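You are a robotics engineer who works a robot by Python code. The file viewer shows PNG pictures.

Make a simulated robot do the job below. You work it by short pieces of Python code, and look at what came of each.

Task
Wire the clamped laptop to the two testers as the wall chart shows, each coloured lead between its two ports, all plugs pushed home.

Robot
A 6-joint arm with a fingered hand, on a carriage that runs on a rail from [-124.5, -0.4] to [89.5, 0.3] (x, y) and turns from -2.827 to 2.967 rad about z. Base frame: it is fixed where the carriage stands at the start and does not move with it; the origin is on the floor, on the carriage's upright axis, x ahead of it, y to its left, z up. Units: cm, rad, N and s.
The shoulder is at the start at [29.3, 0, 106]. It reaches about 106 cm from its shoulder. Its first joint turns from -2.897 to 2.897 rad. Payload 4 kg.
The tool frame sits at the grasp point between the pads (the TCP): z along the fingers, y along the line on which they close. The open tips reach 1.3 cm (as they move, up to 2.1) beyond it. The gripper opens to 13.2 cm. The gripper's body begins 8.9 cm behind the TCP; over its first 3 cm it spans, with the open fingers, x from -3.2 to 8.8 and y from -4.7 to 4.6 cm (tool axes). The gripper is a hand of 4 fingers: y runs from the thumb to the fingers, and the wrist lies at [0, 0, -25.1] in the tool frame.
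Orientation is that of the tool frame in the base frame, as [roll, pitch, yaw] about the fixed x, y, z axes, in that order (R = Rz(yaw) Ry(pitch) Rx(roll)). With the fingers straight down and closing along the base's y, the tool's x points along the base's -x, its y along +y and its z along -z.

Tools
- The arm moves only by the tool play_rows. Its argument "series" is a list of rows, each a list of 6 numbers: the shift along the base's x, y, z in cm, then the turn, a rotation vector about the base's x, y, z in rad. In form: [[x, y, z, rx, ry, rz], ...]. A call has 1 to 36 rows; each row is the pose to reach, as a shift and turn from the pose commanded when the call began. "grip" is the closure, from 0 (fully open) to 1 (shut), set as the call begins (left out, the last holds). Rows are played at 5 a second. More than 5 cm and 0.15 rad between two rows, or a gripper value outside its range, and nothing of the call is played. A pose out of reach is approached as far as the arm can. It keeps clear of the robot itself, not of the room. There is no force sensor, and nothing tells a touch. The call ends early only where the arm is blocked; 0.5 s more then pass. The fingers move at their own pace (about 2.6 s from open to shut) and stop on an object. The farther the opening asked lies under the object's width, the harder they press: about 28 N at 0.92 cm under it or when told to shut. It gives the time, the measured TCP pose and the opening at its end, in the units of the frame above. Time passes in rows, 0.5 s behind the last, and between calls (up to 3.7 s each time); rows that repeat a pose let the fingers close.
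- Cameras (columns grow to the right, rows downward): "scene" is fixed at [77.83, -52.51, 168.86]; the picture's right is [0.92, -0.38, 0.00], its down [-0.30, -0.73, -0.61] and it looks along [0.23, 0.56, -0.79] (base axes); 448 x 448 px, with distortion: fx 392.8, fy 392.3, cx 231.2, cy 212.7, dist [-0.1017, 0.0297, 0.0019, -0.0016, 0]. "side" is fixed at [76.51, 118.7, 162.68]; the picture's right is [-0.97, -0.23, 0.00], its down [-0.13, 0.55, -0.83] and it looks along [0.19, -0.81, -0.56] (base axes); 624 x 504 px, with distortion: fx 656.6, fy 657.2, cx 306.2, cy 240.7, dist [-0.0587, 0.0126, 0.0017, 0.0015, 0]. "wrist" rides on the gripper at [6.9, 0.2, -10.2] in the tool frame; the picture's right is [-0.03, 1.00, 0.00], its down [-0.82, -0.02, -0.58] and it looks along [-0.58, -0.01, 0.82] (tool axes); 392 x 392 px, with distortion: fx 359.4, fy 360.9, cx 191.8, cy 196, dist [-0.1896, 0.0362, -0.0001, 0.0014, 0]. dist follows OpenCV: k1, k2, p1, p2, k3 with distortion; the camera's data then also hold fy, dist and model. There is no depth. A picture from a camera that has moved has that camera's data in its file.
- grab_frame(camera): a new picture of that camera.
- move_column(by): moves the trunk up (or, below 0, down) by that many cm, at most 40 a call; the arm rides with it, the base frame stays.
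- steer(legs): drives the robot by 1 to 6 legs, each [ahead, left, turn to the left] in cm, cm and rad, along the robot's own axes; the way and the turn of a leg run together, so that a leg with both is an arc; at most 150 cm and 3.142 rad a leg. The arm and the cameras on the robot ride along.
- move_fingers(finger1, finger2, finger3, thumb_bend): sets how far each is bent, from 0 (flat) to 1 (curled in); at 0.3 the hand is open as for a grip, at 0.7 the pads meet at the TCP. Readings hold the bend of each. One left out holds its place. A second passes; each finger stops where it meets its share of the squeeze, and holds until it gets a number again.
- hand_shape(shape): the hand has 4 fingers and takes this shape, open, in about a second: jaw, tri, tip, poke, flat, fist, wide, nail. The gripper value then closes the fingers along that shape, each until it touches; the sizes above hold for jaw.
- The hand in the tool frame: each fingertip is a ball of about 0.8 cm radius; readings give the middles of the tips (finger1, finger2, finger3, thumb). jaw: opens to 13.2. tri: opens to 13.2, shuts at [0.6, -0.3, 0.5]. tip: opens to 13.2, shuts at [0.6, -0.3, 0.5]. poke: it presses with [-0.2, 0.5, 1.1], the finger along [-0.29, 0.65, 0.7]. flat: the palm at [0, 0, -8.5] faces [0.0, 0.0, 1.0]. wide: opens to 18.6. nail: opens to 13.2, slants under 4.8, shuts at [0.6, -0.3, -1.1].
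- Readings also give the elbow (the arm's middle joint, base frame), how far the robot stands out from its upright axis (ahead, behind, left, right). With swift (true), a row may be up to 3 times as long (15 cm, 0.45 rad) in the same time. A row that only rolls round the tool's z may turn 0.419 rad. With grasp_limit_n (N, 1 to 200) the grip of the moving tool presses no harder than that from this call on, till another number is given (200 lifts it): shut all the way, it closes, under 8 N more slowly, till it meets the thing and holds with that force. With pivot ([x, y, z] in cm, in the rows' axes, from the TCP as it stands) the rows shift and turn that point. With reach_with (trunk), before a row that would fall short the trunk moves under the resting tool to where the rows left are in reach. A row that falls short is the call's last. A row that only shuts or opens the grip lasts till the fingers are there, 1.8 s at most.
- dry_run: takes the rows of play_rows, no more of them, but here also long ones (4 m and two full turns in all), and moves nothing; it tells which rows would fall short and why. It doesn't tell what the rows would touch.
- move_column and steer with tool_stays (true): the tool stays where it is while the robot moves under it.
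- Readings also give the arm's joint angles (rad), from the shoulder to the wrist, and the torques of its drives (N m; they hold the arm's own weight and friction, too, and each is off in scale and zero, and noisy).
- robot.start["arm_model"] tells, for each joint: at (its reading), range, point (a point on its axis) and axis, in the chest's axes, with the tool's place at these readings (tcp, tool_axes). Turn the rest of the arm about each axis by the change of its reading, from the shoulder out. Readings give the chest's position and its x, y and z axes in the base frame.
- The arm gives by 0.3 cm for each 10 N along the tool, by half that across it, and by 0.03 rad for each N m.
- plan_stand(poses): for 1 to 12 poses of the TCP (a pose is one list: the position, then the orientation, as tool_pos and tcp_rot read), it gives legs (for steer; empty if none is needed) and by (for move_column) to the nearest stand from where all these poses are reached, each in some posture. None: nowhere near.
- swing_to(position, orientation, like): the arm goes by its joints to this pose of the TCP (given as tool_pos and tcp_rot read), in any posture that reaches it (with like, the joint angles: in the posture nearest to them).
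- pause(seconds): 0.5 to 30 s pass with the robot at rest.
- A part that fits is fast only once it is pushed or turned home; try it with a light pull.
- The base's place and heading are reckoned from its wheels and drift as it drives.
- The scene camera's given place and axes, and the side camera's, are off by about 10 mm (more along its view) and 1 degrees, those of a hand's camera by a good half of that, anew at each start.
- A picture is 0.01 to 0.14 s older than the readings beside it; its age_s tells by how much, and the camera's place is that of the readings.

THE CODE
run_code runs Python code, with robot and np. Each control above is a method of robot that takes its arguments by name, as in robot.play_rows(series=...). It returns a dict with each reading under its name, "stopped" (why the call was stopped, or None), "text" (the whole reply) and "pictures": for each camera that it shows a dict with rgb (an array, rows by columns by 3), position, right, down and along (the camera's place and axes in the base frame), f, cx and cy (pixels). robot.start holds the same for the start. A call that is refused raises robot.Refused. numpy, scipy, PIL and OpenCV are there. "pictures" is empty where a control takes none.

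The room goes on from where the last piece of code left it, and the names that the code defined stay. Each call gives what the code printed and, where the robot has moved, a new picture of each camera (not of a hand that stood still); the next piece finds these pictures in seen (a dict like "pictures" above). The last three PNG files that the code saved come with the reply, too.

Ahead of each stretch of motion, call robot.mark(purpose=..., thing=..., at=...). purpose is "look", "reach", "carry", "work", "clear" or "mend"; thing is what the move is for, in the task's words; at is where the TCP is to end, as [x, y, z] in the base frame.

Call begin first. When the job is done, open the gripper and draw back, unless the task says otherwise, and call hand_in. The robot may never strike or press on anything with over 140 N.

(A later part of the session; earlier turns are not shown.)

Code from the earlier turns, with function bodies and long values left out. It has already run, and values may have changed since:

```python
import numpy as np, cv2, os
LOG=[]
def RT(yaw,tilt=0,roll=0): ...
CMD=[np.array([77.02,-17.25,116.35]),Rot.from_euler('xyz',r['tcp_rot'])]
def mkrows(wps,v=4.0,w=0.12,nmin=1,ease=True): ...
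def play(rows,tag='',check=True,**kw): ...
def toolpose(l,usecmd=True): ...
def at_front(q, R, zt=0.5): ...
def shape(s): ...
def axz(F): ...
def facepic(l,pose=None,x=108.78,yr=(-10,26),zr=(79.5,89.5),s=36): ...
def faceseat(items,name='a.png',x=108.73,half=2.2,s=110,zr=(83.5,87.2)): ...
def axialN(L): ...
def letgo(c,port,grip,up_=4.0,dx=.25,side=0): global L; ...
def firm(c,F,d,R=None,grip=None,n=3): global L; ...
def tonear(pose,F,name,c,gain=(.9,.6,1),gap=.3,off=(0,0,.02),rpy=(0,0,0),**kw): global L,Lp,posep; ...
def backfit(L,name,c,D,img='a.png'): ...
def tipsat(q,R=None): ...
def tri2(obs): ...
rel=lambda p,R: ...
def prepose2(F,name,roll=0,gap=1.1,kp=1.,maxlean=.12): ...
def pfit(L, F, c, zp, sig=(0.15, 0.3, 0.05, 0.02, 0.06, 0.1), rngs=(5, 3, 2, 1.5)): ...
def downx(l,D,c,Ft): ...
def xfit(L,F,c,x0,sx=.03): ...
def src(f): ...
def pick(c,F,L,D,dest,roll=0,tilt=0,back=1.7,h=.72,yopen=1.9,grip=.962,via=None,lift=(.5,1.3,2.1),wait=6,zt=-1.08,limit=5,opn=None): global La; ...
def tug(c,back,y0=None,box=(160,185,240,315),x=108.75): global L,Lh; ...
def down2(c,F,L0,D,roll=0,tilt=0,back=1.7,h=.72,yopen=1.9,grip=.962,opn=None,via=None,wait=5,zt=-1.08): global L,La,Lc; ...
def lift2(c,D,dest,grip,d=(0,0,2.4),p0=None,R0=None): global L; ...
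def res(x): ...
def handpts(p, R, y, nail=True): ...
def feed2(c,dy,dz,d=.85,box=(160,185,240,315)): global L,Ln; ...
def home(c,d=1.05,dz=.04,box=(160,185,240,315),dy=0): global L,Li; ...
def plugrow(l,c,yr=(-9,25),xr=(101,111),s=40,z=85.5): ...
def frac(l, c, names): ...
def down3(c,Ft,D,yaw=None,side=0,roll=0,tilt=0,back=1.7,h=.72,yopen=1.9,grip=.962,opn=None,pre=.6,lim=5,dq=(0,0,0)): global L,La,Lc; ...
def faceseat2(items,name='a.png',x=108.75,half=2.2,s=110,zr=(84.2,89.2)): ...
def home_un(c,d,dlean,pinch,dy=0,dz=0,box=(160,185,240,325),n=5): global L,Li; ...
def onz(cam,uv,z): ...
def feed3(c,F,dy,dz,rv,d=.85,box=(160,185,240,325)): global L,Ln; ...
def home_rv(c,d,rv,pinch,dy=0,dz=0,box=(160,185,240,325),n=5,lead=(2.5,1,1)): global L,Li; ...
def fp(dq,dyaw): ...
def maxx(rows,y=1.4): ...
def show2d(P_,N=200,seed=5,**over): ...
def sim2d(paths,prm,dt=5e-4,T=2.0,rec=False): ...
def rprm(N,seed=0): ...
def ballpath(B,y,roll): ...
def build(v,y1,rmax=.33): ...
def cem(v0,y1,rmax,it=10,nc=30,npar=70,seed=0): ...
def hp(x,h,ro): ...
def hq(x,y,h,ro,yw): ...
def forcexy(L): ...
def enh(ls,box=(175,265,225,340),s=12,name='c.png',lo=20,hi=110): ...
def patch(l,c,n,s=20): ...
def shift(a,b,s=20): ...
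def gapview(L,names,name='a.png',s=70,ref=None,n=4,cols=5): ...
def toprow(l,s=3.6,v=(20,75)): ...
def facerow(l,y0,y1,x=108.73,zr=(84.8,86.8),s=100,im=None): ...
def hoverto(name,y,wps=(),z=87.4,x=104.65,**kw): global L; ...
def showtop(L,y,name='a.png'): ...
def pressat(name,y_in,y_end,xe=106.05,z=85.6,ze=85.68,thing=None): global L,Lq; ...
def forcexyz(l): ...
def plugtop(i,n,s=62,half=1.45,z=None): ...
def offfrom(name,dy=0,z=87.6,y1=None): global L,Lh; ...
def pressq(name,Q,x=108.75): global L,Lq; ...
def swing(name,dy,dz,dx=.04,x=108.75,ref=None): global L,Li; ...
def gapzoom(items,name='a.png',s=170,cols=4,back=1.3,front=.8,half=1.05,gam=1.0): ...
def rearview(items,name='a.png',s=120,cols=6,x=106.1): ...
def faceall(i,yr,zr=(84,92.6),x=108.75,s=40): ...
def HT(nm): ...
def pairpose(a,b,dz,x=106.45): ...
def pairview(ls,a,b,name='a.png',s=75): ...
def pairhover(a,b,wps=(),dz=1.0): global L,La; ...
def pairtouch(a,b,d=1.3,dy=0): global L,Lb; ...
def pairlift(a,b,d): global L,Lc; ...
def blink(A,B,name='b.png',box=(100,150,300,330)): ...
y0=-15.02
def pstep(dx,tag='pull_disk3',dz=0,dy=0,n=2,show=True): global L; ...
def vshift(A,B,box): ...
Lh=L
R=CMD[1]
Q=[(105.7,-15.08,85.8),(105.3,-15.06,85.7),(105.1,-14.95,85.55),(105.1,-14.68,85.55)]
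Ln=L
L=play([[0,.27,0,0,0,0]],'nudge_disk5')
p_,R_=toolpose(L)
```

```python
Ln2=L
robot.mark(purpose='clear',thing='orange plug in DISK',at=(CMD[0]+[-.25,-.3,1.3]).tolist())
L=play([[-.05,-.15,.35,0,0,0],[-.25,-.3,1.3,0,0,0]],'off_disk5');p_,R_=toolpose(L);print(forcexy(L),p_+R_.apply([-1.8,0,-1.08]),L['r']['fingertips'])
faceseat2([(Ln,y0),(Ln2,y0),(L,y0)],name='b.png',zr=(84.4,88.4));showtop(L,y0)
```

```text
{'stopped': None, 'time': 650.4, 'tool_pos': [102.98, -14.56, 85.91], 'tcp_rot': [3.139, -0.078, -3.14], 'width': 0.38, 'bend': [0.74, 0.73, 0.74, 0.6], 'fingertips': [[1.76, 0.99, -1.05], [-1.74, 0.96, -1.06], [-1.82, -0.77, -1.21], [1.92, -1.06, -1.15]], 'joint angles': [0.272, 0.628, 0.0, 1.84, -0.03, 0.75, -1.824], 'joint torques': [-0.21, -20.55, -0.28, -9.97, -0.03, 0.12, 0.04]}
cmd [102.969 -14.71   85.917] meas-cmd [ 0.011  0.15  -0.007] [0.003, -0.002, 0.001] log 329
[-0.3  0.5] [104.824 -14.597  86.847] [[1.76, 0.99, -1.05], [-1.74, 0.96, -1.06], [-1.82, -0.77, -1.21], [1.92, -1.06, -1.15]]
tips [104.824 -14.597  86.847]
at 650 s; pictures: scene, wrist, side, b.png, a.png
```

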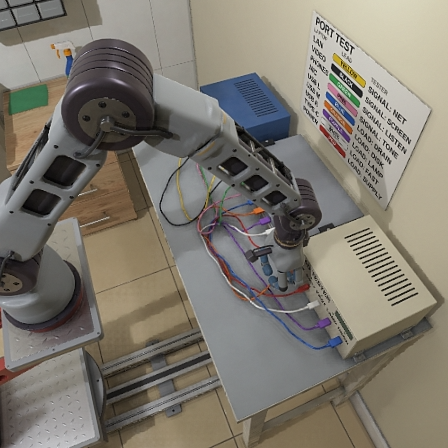

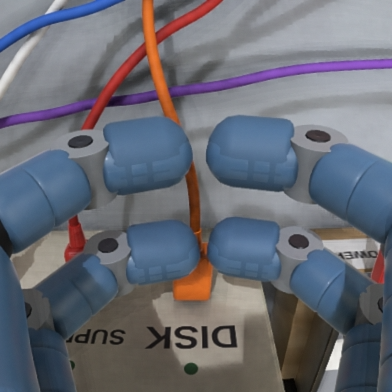

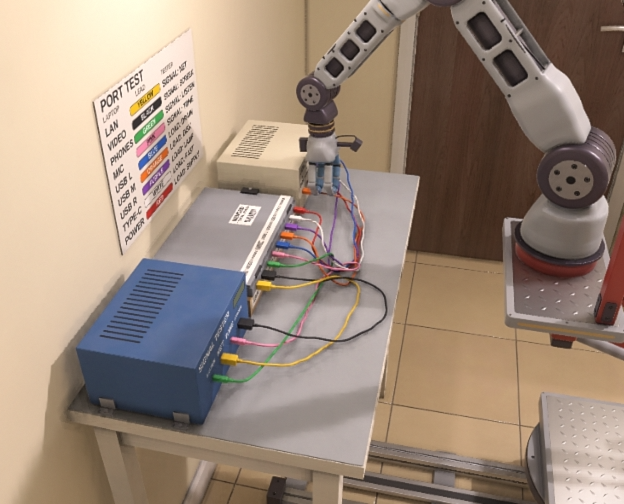

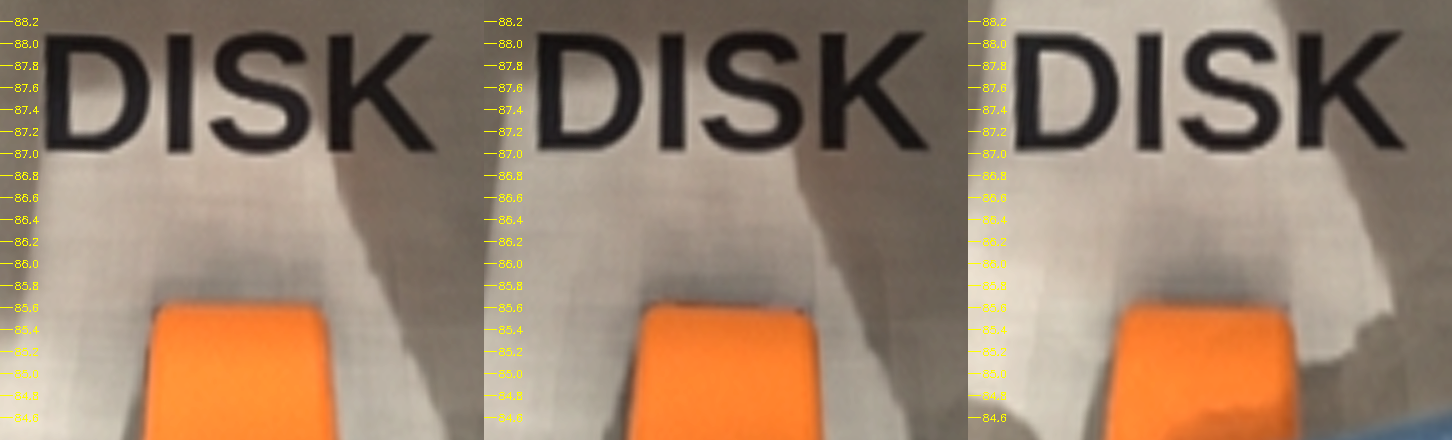

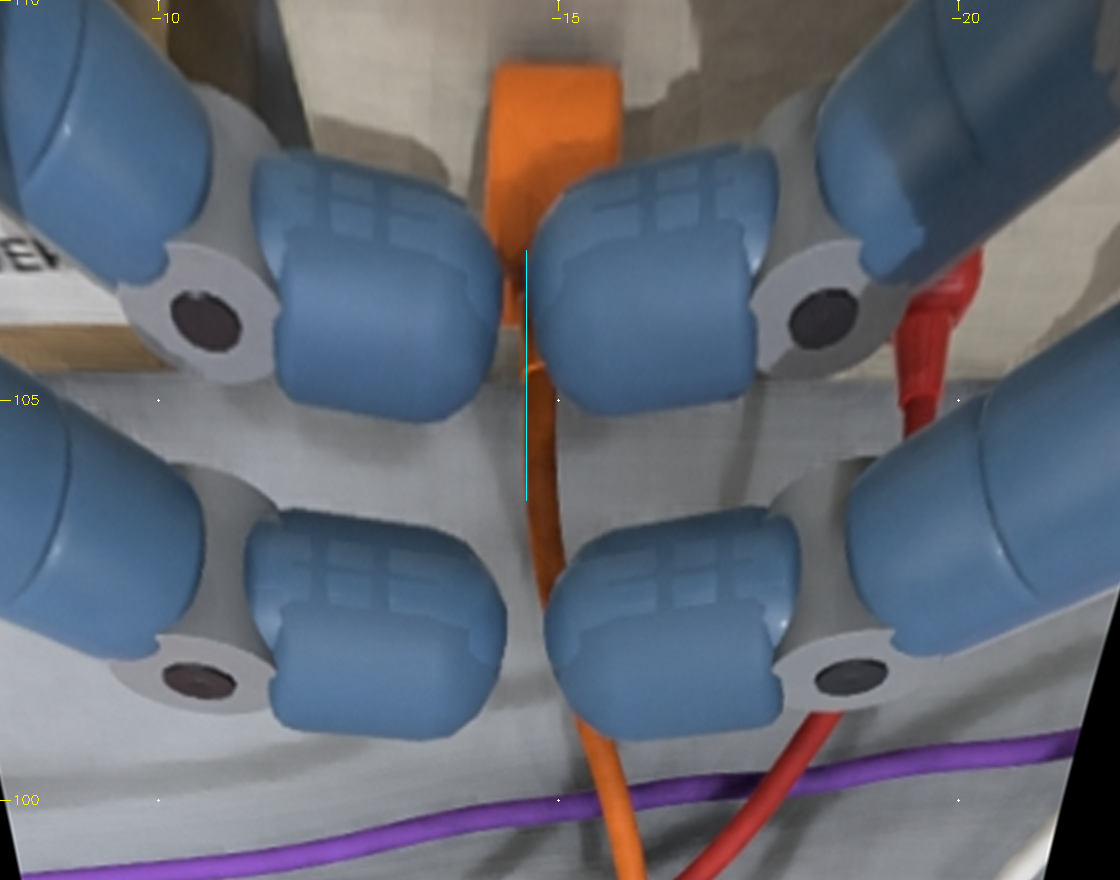

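```python
hoverto('SUPPLY',-19.55,z=87.2,x=104.5);print(L['r']['fingertips'])
faceseat2([(299,-19.62),(L,-19.62)],name='b.png',x=108.75,zr=(84.4,88.4))
```

```text
[105.  104.8]
{'stopped': None, 'time': 651.2, 'tool_pos': [102.76, -19.54, 86.39], 'tcp_rot': [3.137, -0.078, -3.14], 'width': 0.38, 'bend': [0.74, 0.73, 0.74, 0.6], 'fingertips': [[1.76, 0.99, -1.05], [-1.74, 0.96, -1.06], [-1.83, -1.01, -1.07], [1.92, -1.06, -1.15]], 'joint angles': [0.36, 0.644, 0.0, 1.792, -0.035, 0.78, -1.906], 'joint torques': [-0.62, -21.22, 0.21, -9.16, -0.02, -0.04, 0.08]}
cmd [102.619 -19.55   86.267] meas-cmd [0.141 0.01  0.123] [0.005, -0.002, 0.001] log 330
tips [104.596 -19.571  87.272]
[[1.76, 0.99, -1.05], [-1.74, 0.96, -1.06], [-1.83, -1.01, -1.07], [1.92, -1.06, -1.15]]
at 651 s; pictures: scene, wrist, side, a.png, b.png
```

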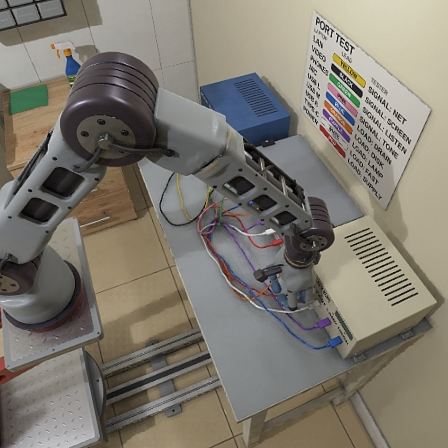

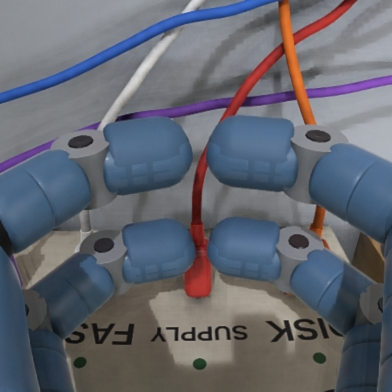

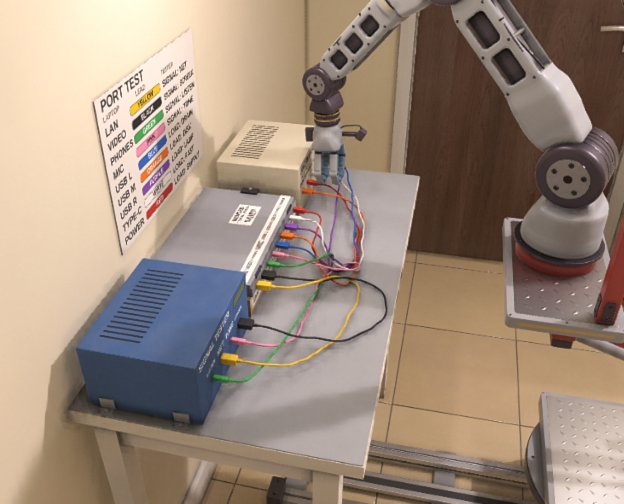

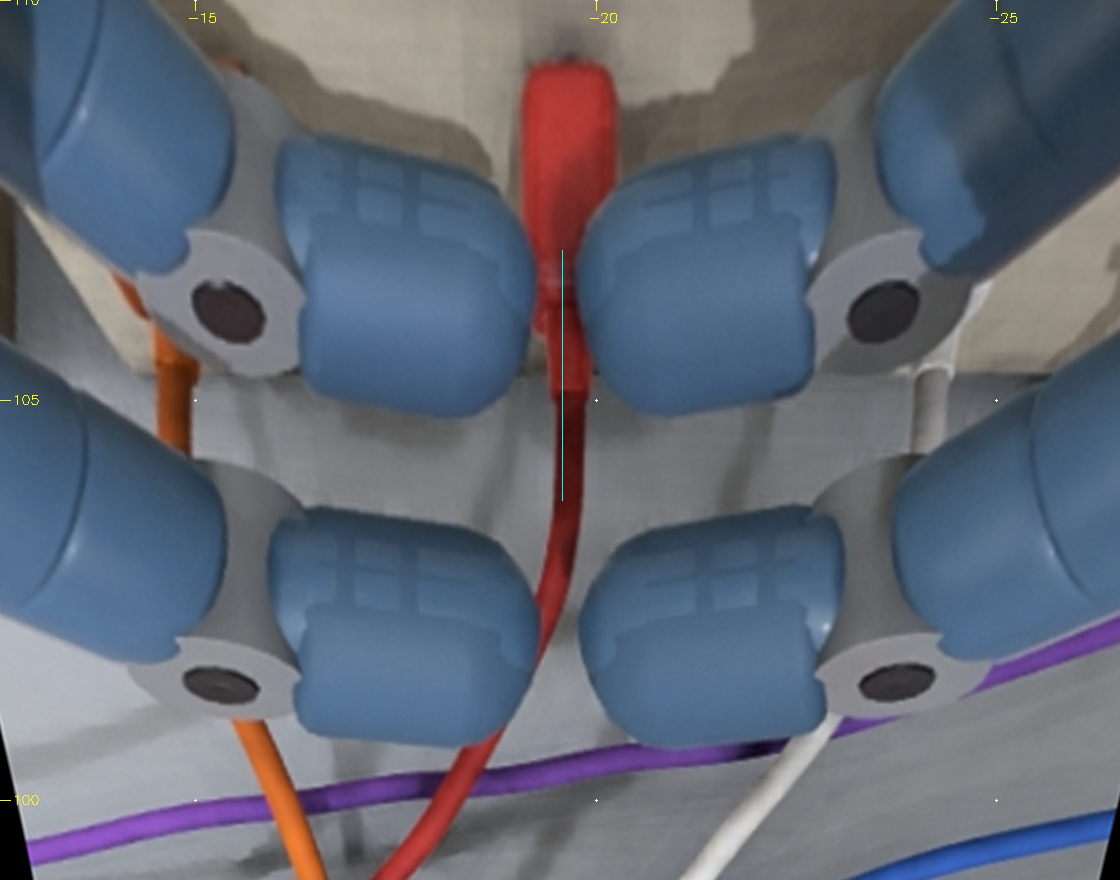

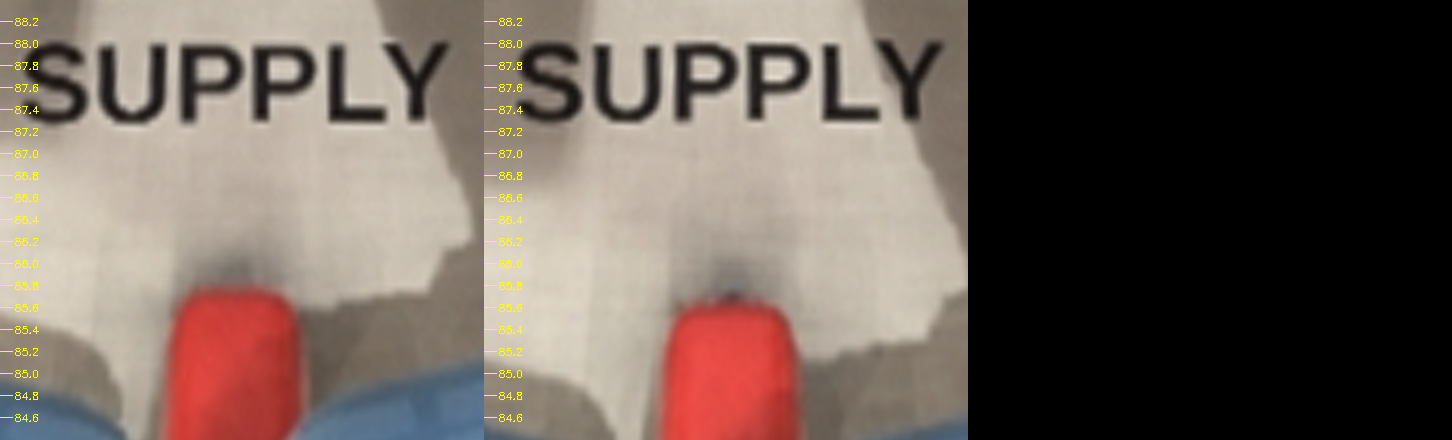

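```python
pressq('SUPPLY',[(104.55,-19.64,86.3),(104.7,-19.67,85.45),(105.05,-19.67,85.25),(105.45,-19.67,85.3),(105.85,-19.67,85.52),(106.2,-19.67,85.75)]);print(L['r']['fingertips'])
```

```text
{'stopped': None, 'time': 652.9, 'tool_pos': [103.78, -19.66, 84.6], 'tcp_rot': [3.136, -0.085, -3.139], 'width': 0.4, 'bend': [0.74, 0.73, 0.73, 0.6], 'fingertips': [[1.76, 0.99, -1.05], [-1.8, 1.08, -1.04], [-1.81, -1.14, -1.01], [1.92, -1.06, -1.15]], 'joint angles': [0.353, 0.693, 0.0, 1.754, -0.038, 0.778, -1.897], 'joint torques': [-3.57, -24.75, 0.0, -20.55, 0.71, -2.85, 0.06]}
cmd [104.319 -19.67   84.817] meas-cmd [-0.539  0.01  -0.217] [0.006, 0.005, 0.002] log 331
[12.7  2.2] [105.601 -19.622  85.512]
tips [105.601 -19.622  85.512]
[[1.76, 0.99, -1.05], [-1.8, 1.08, -1.04], [-1.81, -1.14, -1.01], [1.92, -1.06, -1.15]]
at 653 s; pictures: scene, wrist, side, b.png, a.png
```

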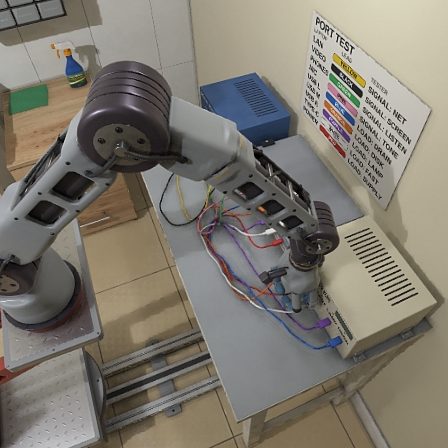

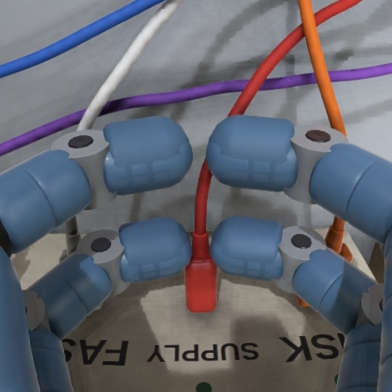

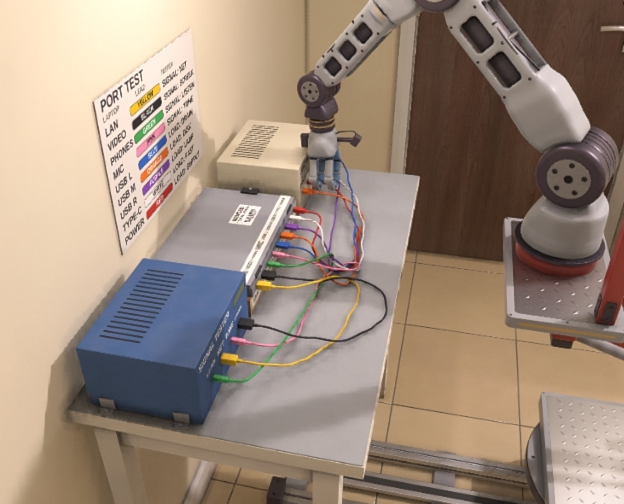

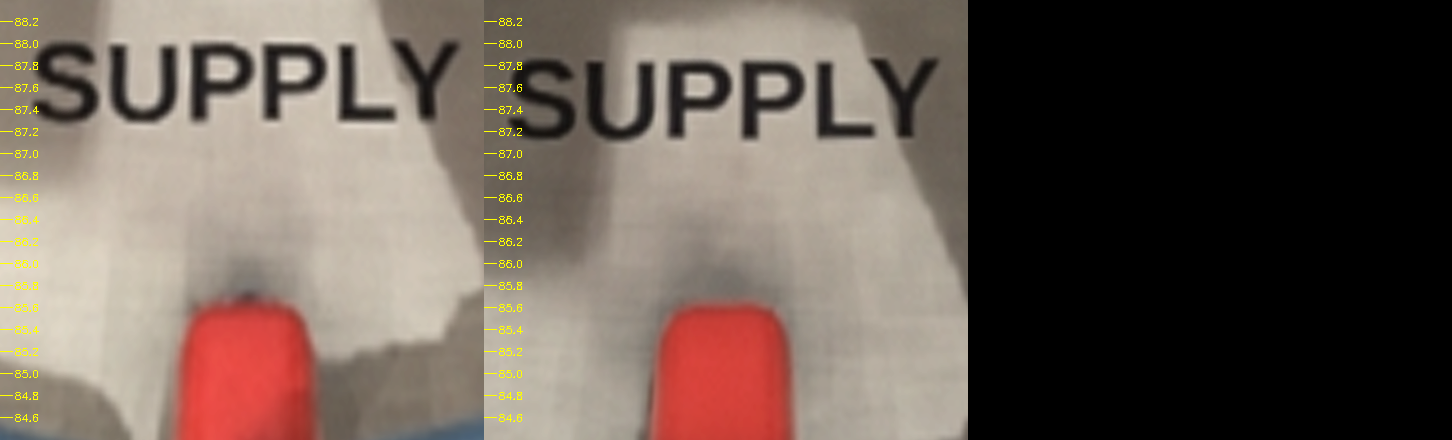

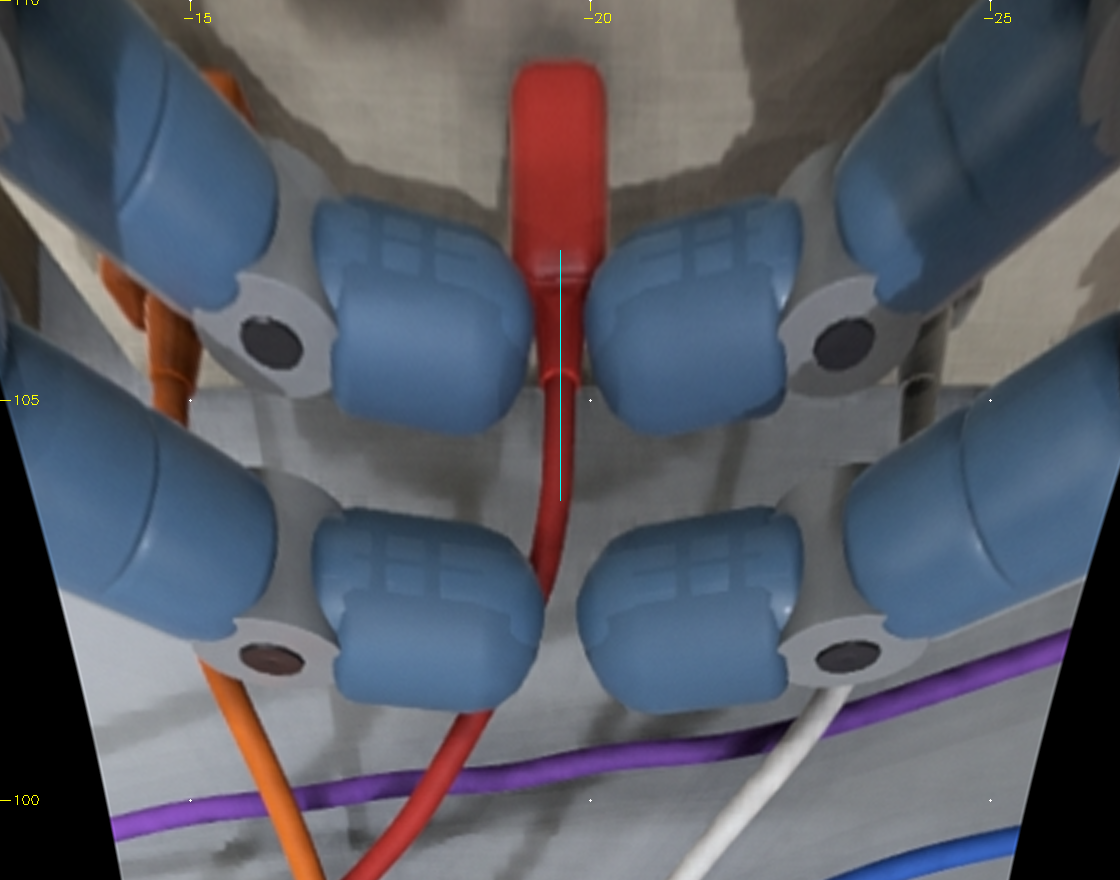

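```python
offfrom('SUPPLY',z=87.3);print(L['r']['fingertips'])
```

```text
{'stopped': None, 'time': 654.4, 'tool_pos': [102.7, -19.45, 86.44], 'tcp_rot': [3.139, -0.077, -3.14], 'width': 0.4, 'bend': [0.74, 0.74, 0.74, 0.6], 'fingertips': [[1.76, 0.99, -1.05], [-1.81, 0.95, -1.14], [-1.85, -0.97, -1.12], [1.92, -1.06, -1.15]], 'joint angles': [0.358, 0.646, 0.0, 1.791, -0.038, 0.78, -1.902], 'joint torques': [-0.25, -21.08, -0.47, -9.86, 0.01, -0.05, 0.0]}
cmd [102.819 -19.57   86.367] meas-cmd [-0.119  0.12   0.073] [0.003, -0.003, 0.001] log 332
tips [104.627 -19.377  87.359]
[[1.76, 0.99, -1.05], [-1.81, 0.95, -1.14], [-1.85, -0.97, -1.12], [1.92, -1.06, -1.15]]
at 654 s; pictures: scene, wrist, side, b.png, a.png
```

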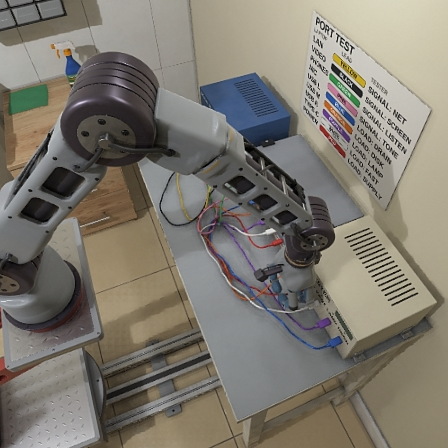

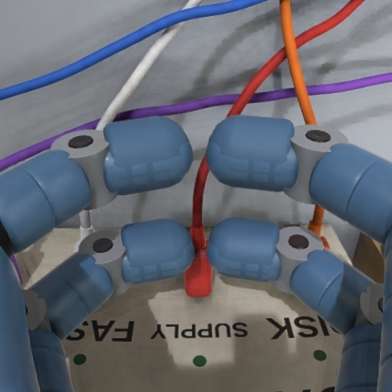

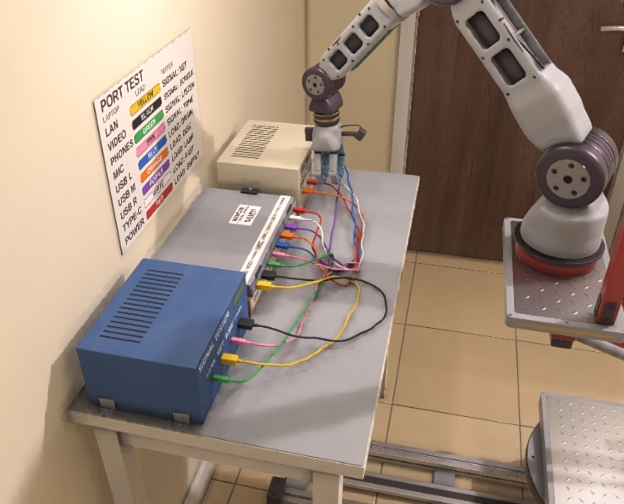

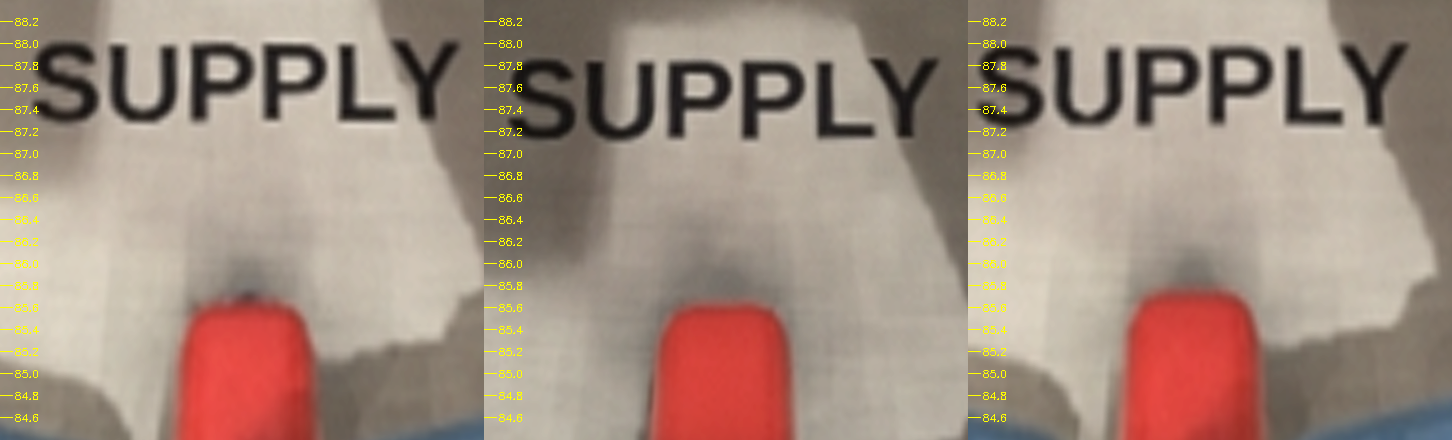

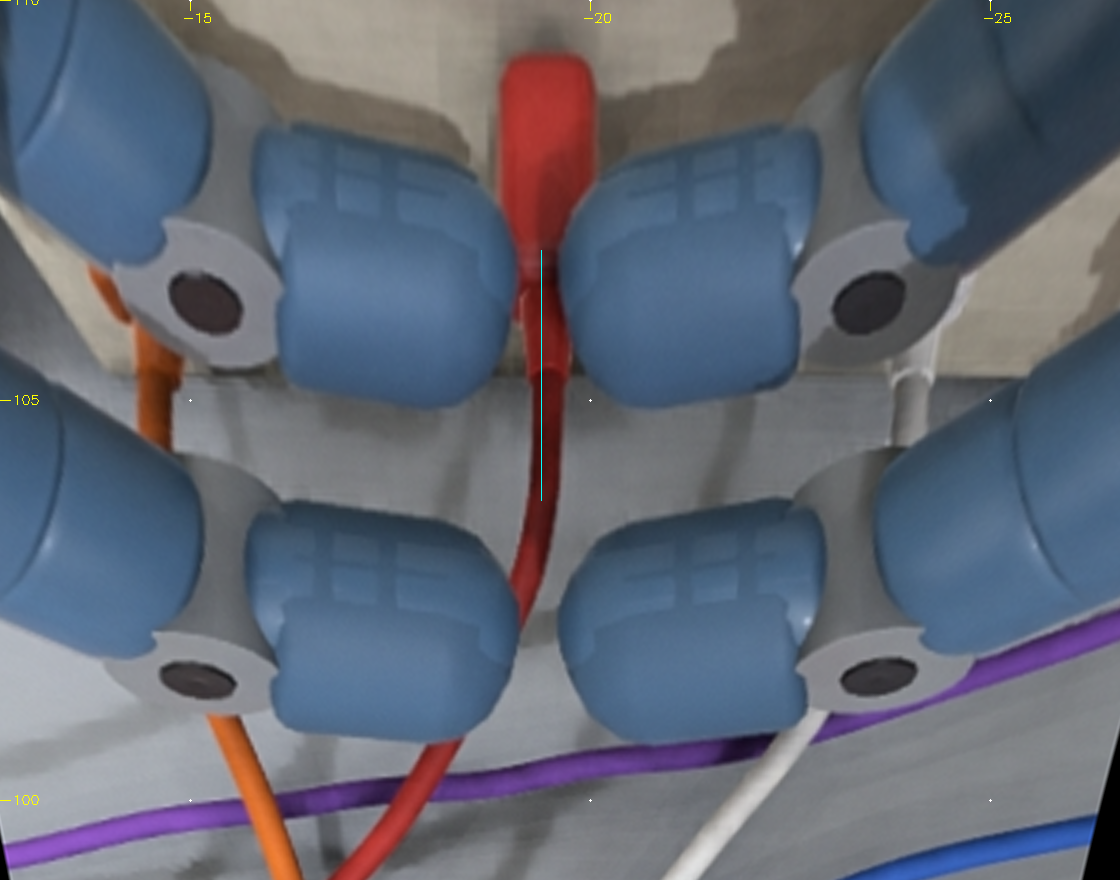

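```python
y0=-15.02;Lq=LOG[329];R=CMD[1]
Q=[(104.68,-18.3,87.35),(104.66,-16.2,87.3),(104.66,-15.05,87.0),(104.7,-14.88,86.4),(104.82,-14.88,85.72),(105.15,-14.94,85.6),(105.5,-15.06,85.6),(105.8,-15.14,85.65),(106.1,-15.16,85.72)]
robot.mark(purpose='work',thing='orange plug in DISK (press home)',at=at_front([105.58,y0,85.6],R,-1.08).tolist())
L=play([np.r_[at_front(q,R,-1.08)-CMD[0],0,0,0] for q in Q],'press_disk6');p_,R_=toolpose(L);print(forcexy(L),p_+R_.apply([-1.8,0,-1.08]),L['r']['fingertips'])
faceseat2([(301,y0),(Lq,y0),(L,y0)],name='b.png',zr=(84.4,88.4));showtop(L,y0)
```

```text
{'stopped': None, 'time': 656.6, 'tool_pos': [103.58, -15.1, 84.61], 'tcp_rot': [3.138, -0.083, -3.138], 'width': 0.4, 'bend': [0.74, 0.73, 0.73, 0.6], 'fingertips': [[1.76, 0.99, -1.05], [-1.82, 1.07, -1.05], [-1.76, -0.91, -1.03], [1.92, -1.06, -1.15]], 'joint angles': [0.278, 0.667, 0.0, 1.81, -0.03, 0.745, -1.829], 'joint torques': [-1.85, -23.85, 0.21, -18.83, 0.47, -2.82, 0.08]}
cmd [104.219 -15.16   84.787] meas-cmd [-0.639  0.06  -0.177] [0.004, 0.003, 0.003] log 333
[11.5  0.3] [105.477 -14.987  85.638] [[1.76, 0.99, -1.05], [-1.82, 1.07, -1.05], [-1.76, -0.91, -1.03], [1.92, -1.06, -1.15]]
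tips [105.477 -14.987  85.638]
at 657 s; pictures: scene, wrist, side, b.png, a.png
```

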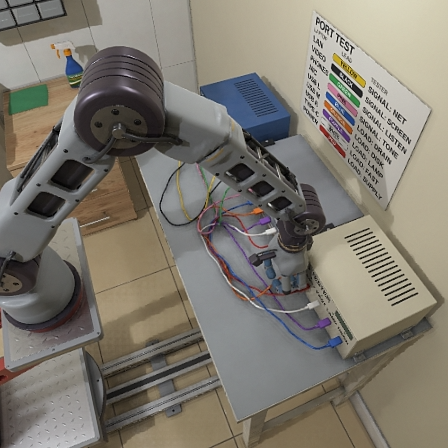

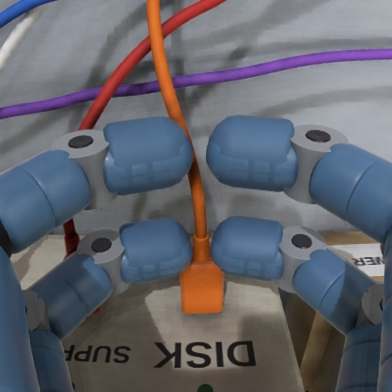

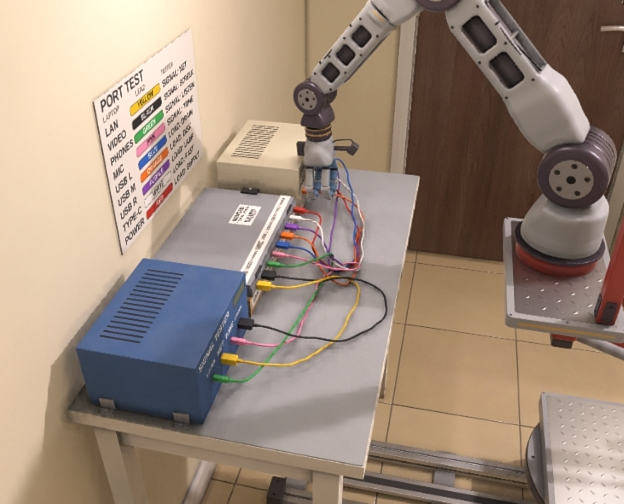

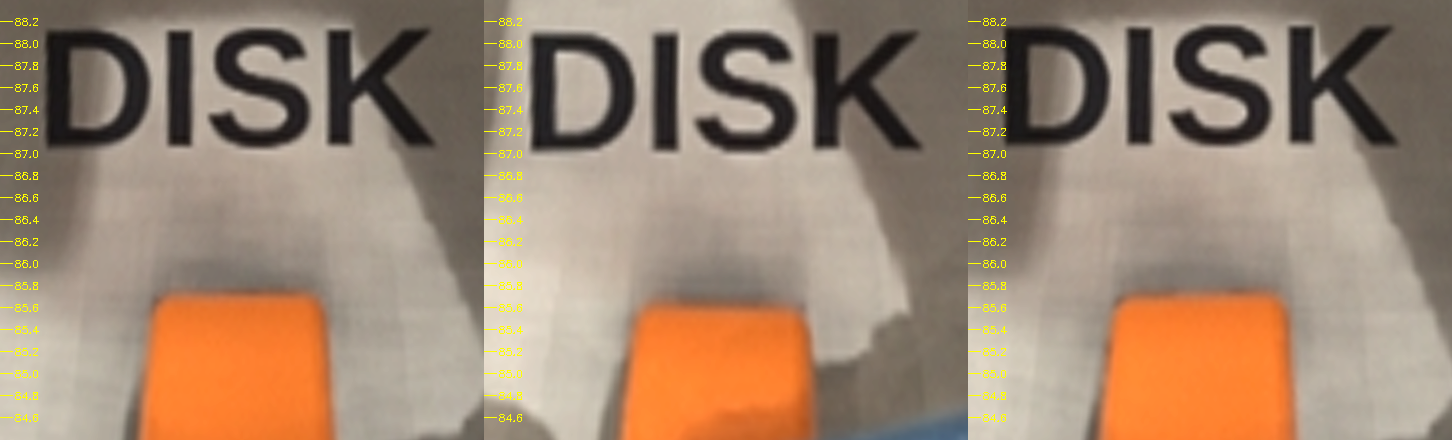

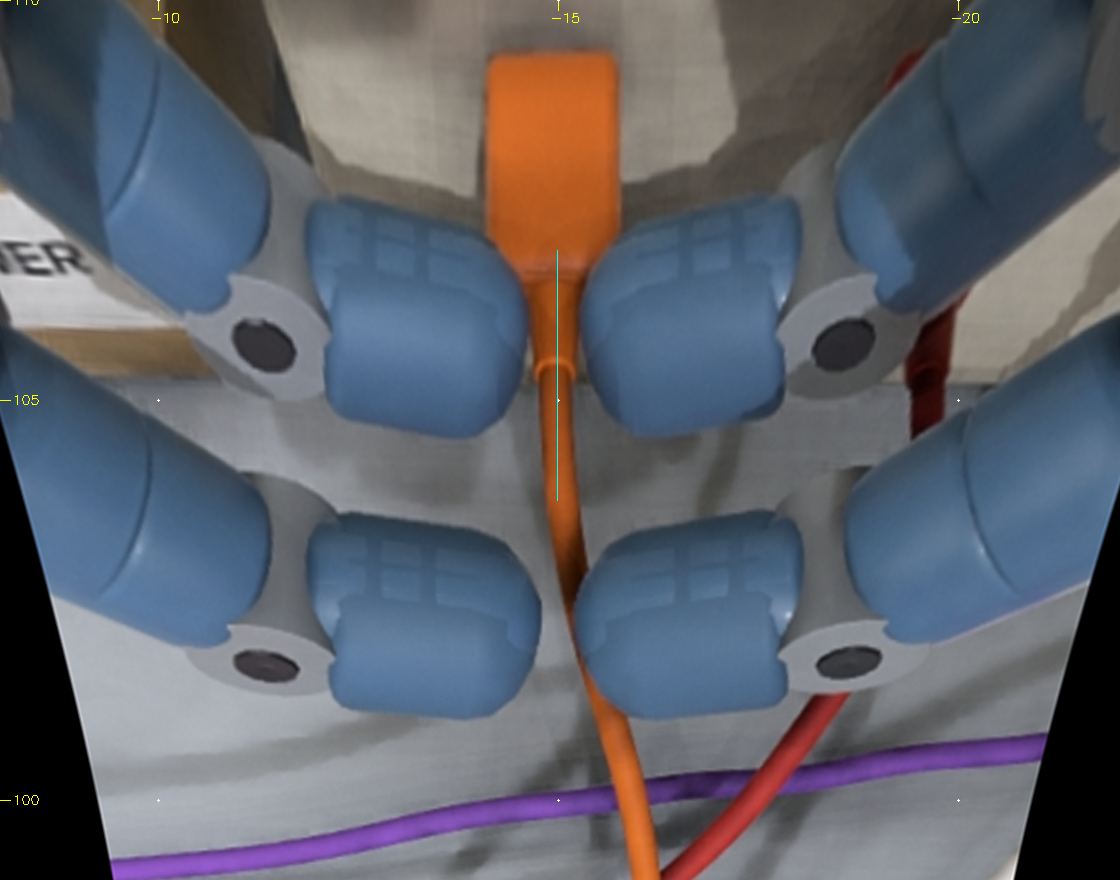

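```python
R=CMD[1]
Q=[(105.75,-15.1,85.7),(105.4,-15.08,85.68),(104.95,-15.06,85.82),(104.75,-15.04,86.6)]
rows=[np.r_[at_front(q,R,-1.08)-CMD[0],0,0,0] for q in Q]
sv_=(CMD[0].copy(),CMD[1]);off=rows[-1][:3]
CMD[0]=sv_[0]+off
r2=mkrows([([102.9,-16.0,91.0],RT(0,-.05)),([104.4,-18.6,95.2],RT(0,-.02)),([111.2,-23.2,96],RT(0))],4.0,.13);print(maxx(r2,1.0))
CMD[0]=sv_[0];r2[:,:3]+=off
robot.mark(purpose='clear',thing='plugs in the load tester',at=[111.2,-23.2,96])
L=play(np.vstack([rows,r2]),'look_load3')
gapview(L,['DISK','SUPPLY','FAST','LAMP','DRAIN'],s=76)
n_=len(LOG)-1
gapzoom([(n_,k) for k in ('DISK','SUPPLY','FAST','LAMP')]+[(303,k) for k in ('DISK','SUPPLY','FAST','LAMP')],name='b.png')
```

```text
[105.  104.8   0.    0.    0.    0.    0. ]
{'stopped': None, 'time': 659.3, 'tool_pos': [111.15, -23.05, 95.87], 'tcp_rot': [3.139, 0.002, -3.139], 'width': 0.39, 'bend': [0.74, 0.74, 0.74, 0.6], 'fingertips': [[1.76, 0.99, -1.05], [-1.74, 0.92, -1.08], [-1.79, -1.0, -1.06], [1.92, -1.06, -1.15]], 'joint angles': [0.377, 0.658, 0.0, 1.454, 0.002, 1.028, -1.951], 'joint torques': [-0.05, -23.57, -0.29, -11.83, -0.05, -0.14, 0.09]}
cmd [111.2 -23.2  96. ] meas-cmd [-0.05  0.15 -0.13] [0.003, -0.002, 0.003] log 334
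at 659 s; pictures: scene, wrist, side, a.png, b.png
```

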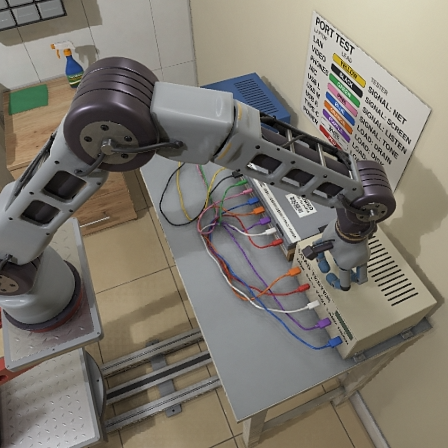

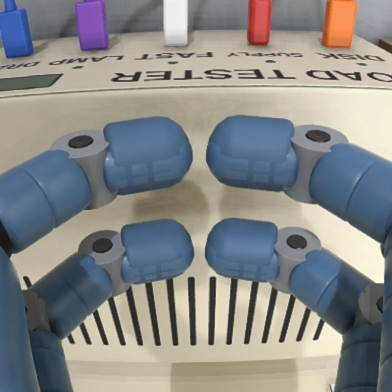

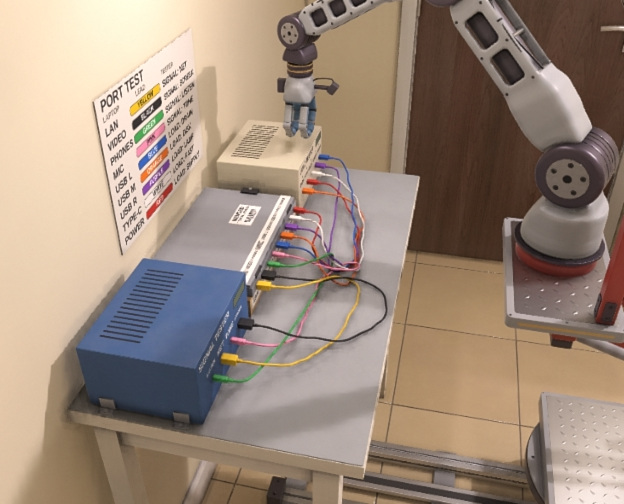

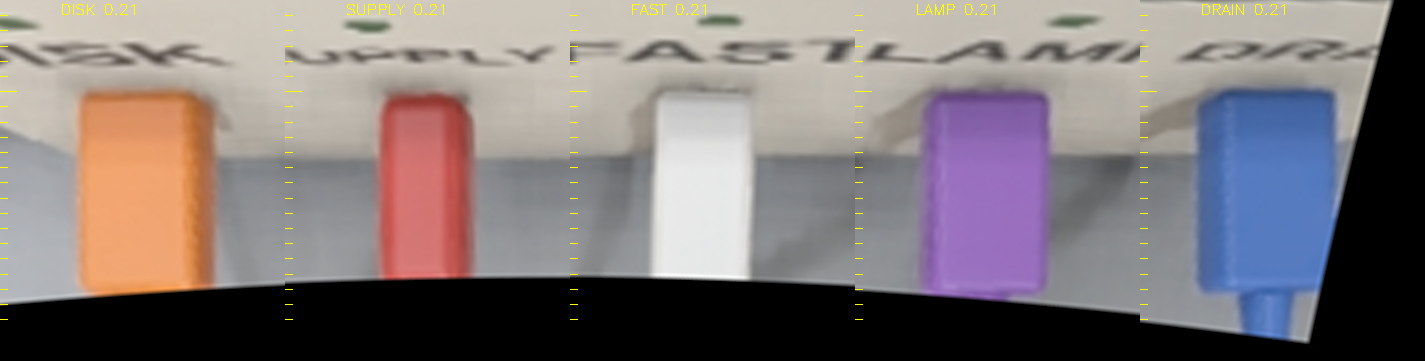

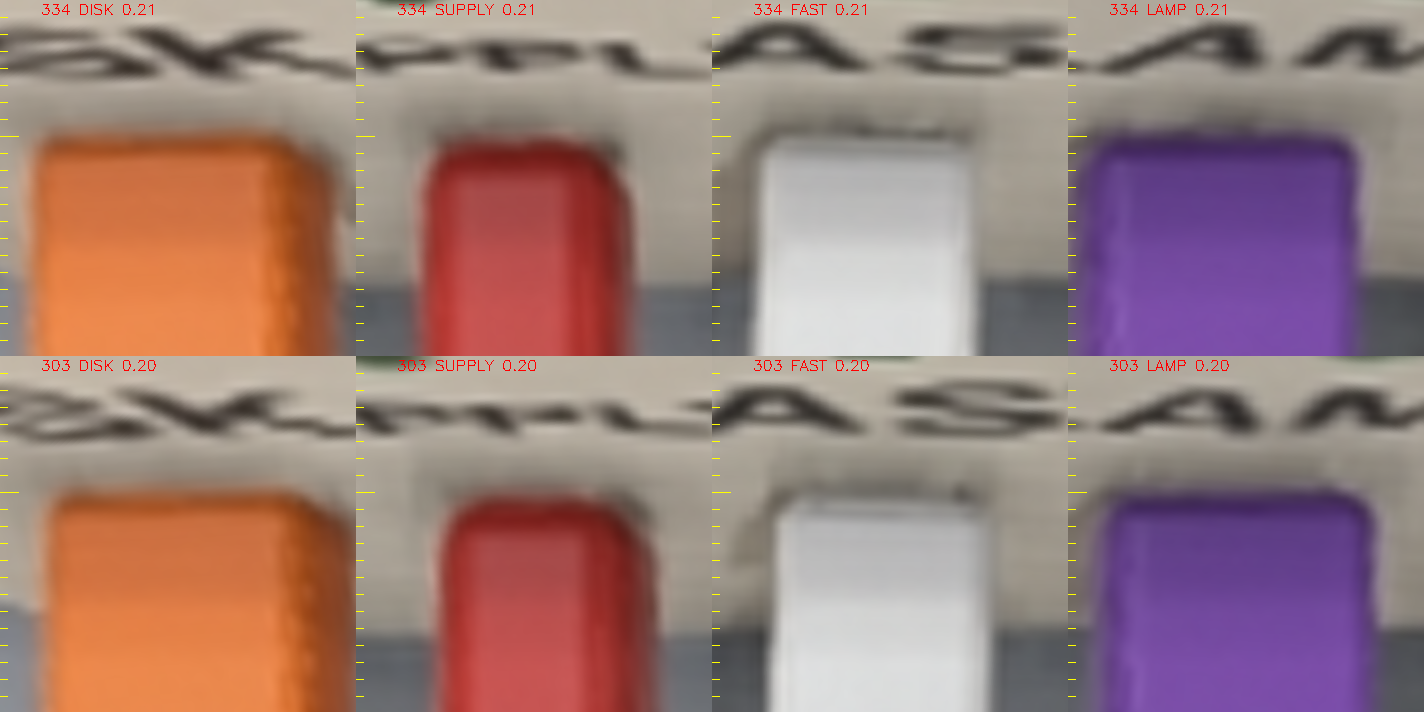

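```python
RW=RT(0,-.08,.2);y0=-6.05
ph=at_front([104.65,y0-.02,87.4],RW,-1.08);print(ph)
robot.mark(purpose='reach',thing='red plug in POWER (press home again)',at=ph.tolist())
rows=mkrows([([105.2,-16.0,95.4],RT(0,-.03,.07)),([103.0,-8.6,91.0],RT(0,-.07,.17)),(ph,RW)],4.0,.13);print(maxx(rows,1.0))
for r_ in rows: print(np.round(CMD[0]+r_[:3],1),end=' ')
L=play(rows,'hover_power');showtop(L,y0);faceseat2([(L,y0)],name='b.png',x=108.73,zr=(84.4,88.4));print(L['r']['fingertips'])
```

```text
[102.769  -5.885  86.486]
[  0.    0.    0.    0.    0.  104.9 105.  104.9]
[110.  -22.1  96. ] [107.9 -20.   95.9] [105.7 -17.1  95.5] [104.4 -14.   94.8] [103.4 -10.7  92.8] [102.9  -8.   90.3] [102.8  -6.5  87.9] [102.8  -5.9  86.5] {'stopped': None, 'time': 661.4, 'tool_pos': [102.91, -5.88, 86.38], 'tcp_rot': [2.937, -0.074, -3.125], 'width': 0.39, 'bend': [0.74, 0.74, 0.74, 0.6], 'fingertips': [[1.76, 0.99, -1.05], [-1.74, 0.92, -1.08], [-1.79, -1.0, -1.06], [1.92, -1.06, -1.15]], 'joint angles': [0.206, 0.609, 0.0, 1.878, 0.258, 0.789, -1.981], 'joint torques': [-0.49, -20.83, -0.07, -8.47, 0.2, 0.04, 0.01]}
cmd [102.769  -5.885  86.486] meas-cmd [ 0.141  0.005 -0.106] [0.004, -0.004, 0.0] log 335
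tips [104.645  -5.871  87.452]
[[1.76, 0.99, -1.05], [-1.74, 0.92, -1.08], [-1.79, -1.0, -1.06], [1.92, -1.06, -1.15]]
at 661 s; pictures: scene, wrist, side, a.png, b.png
```

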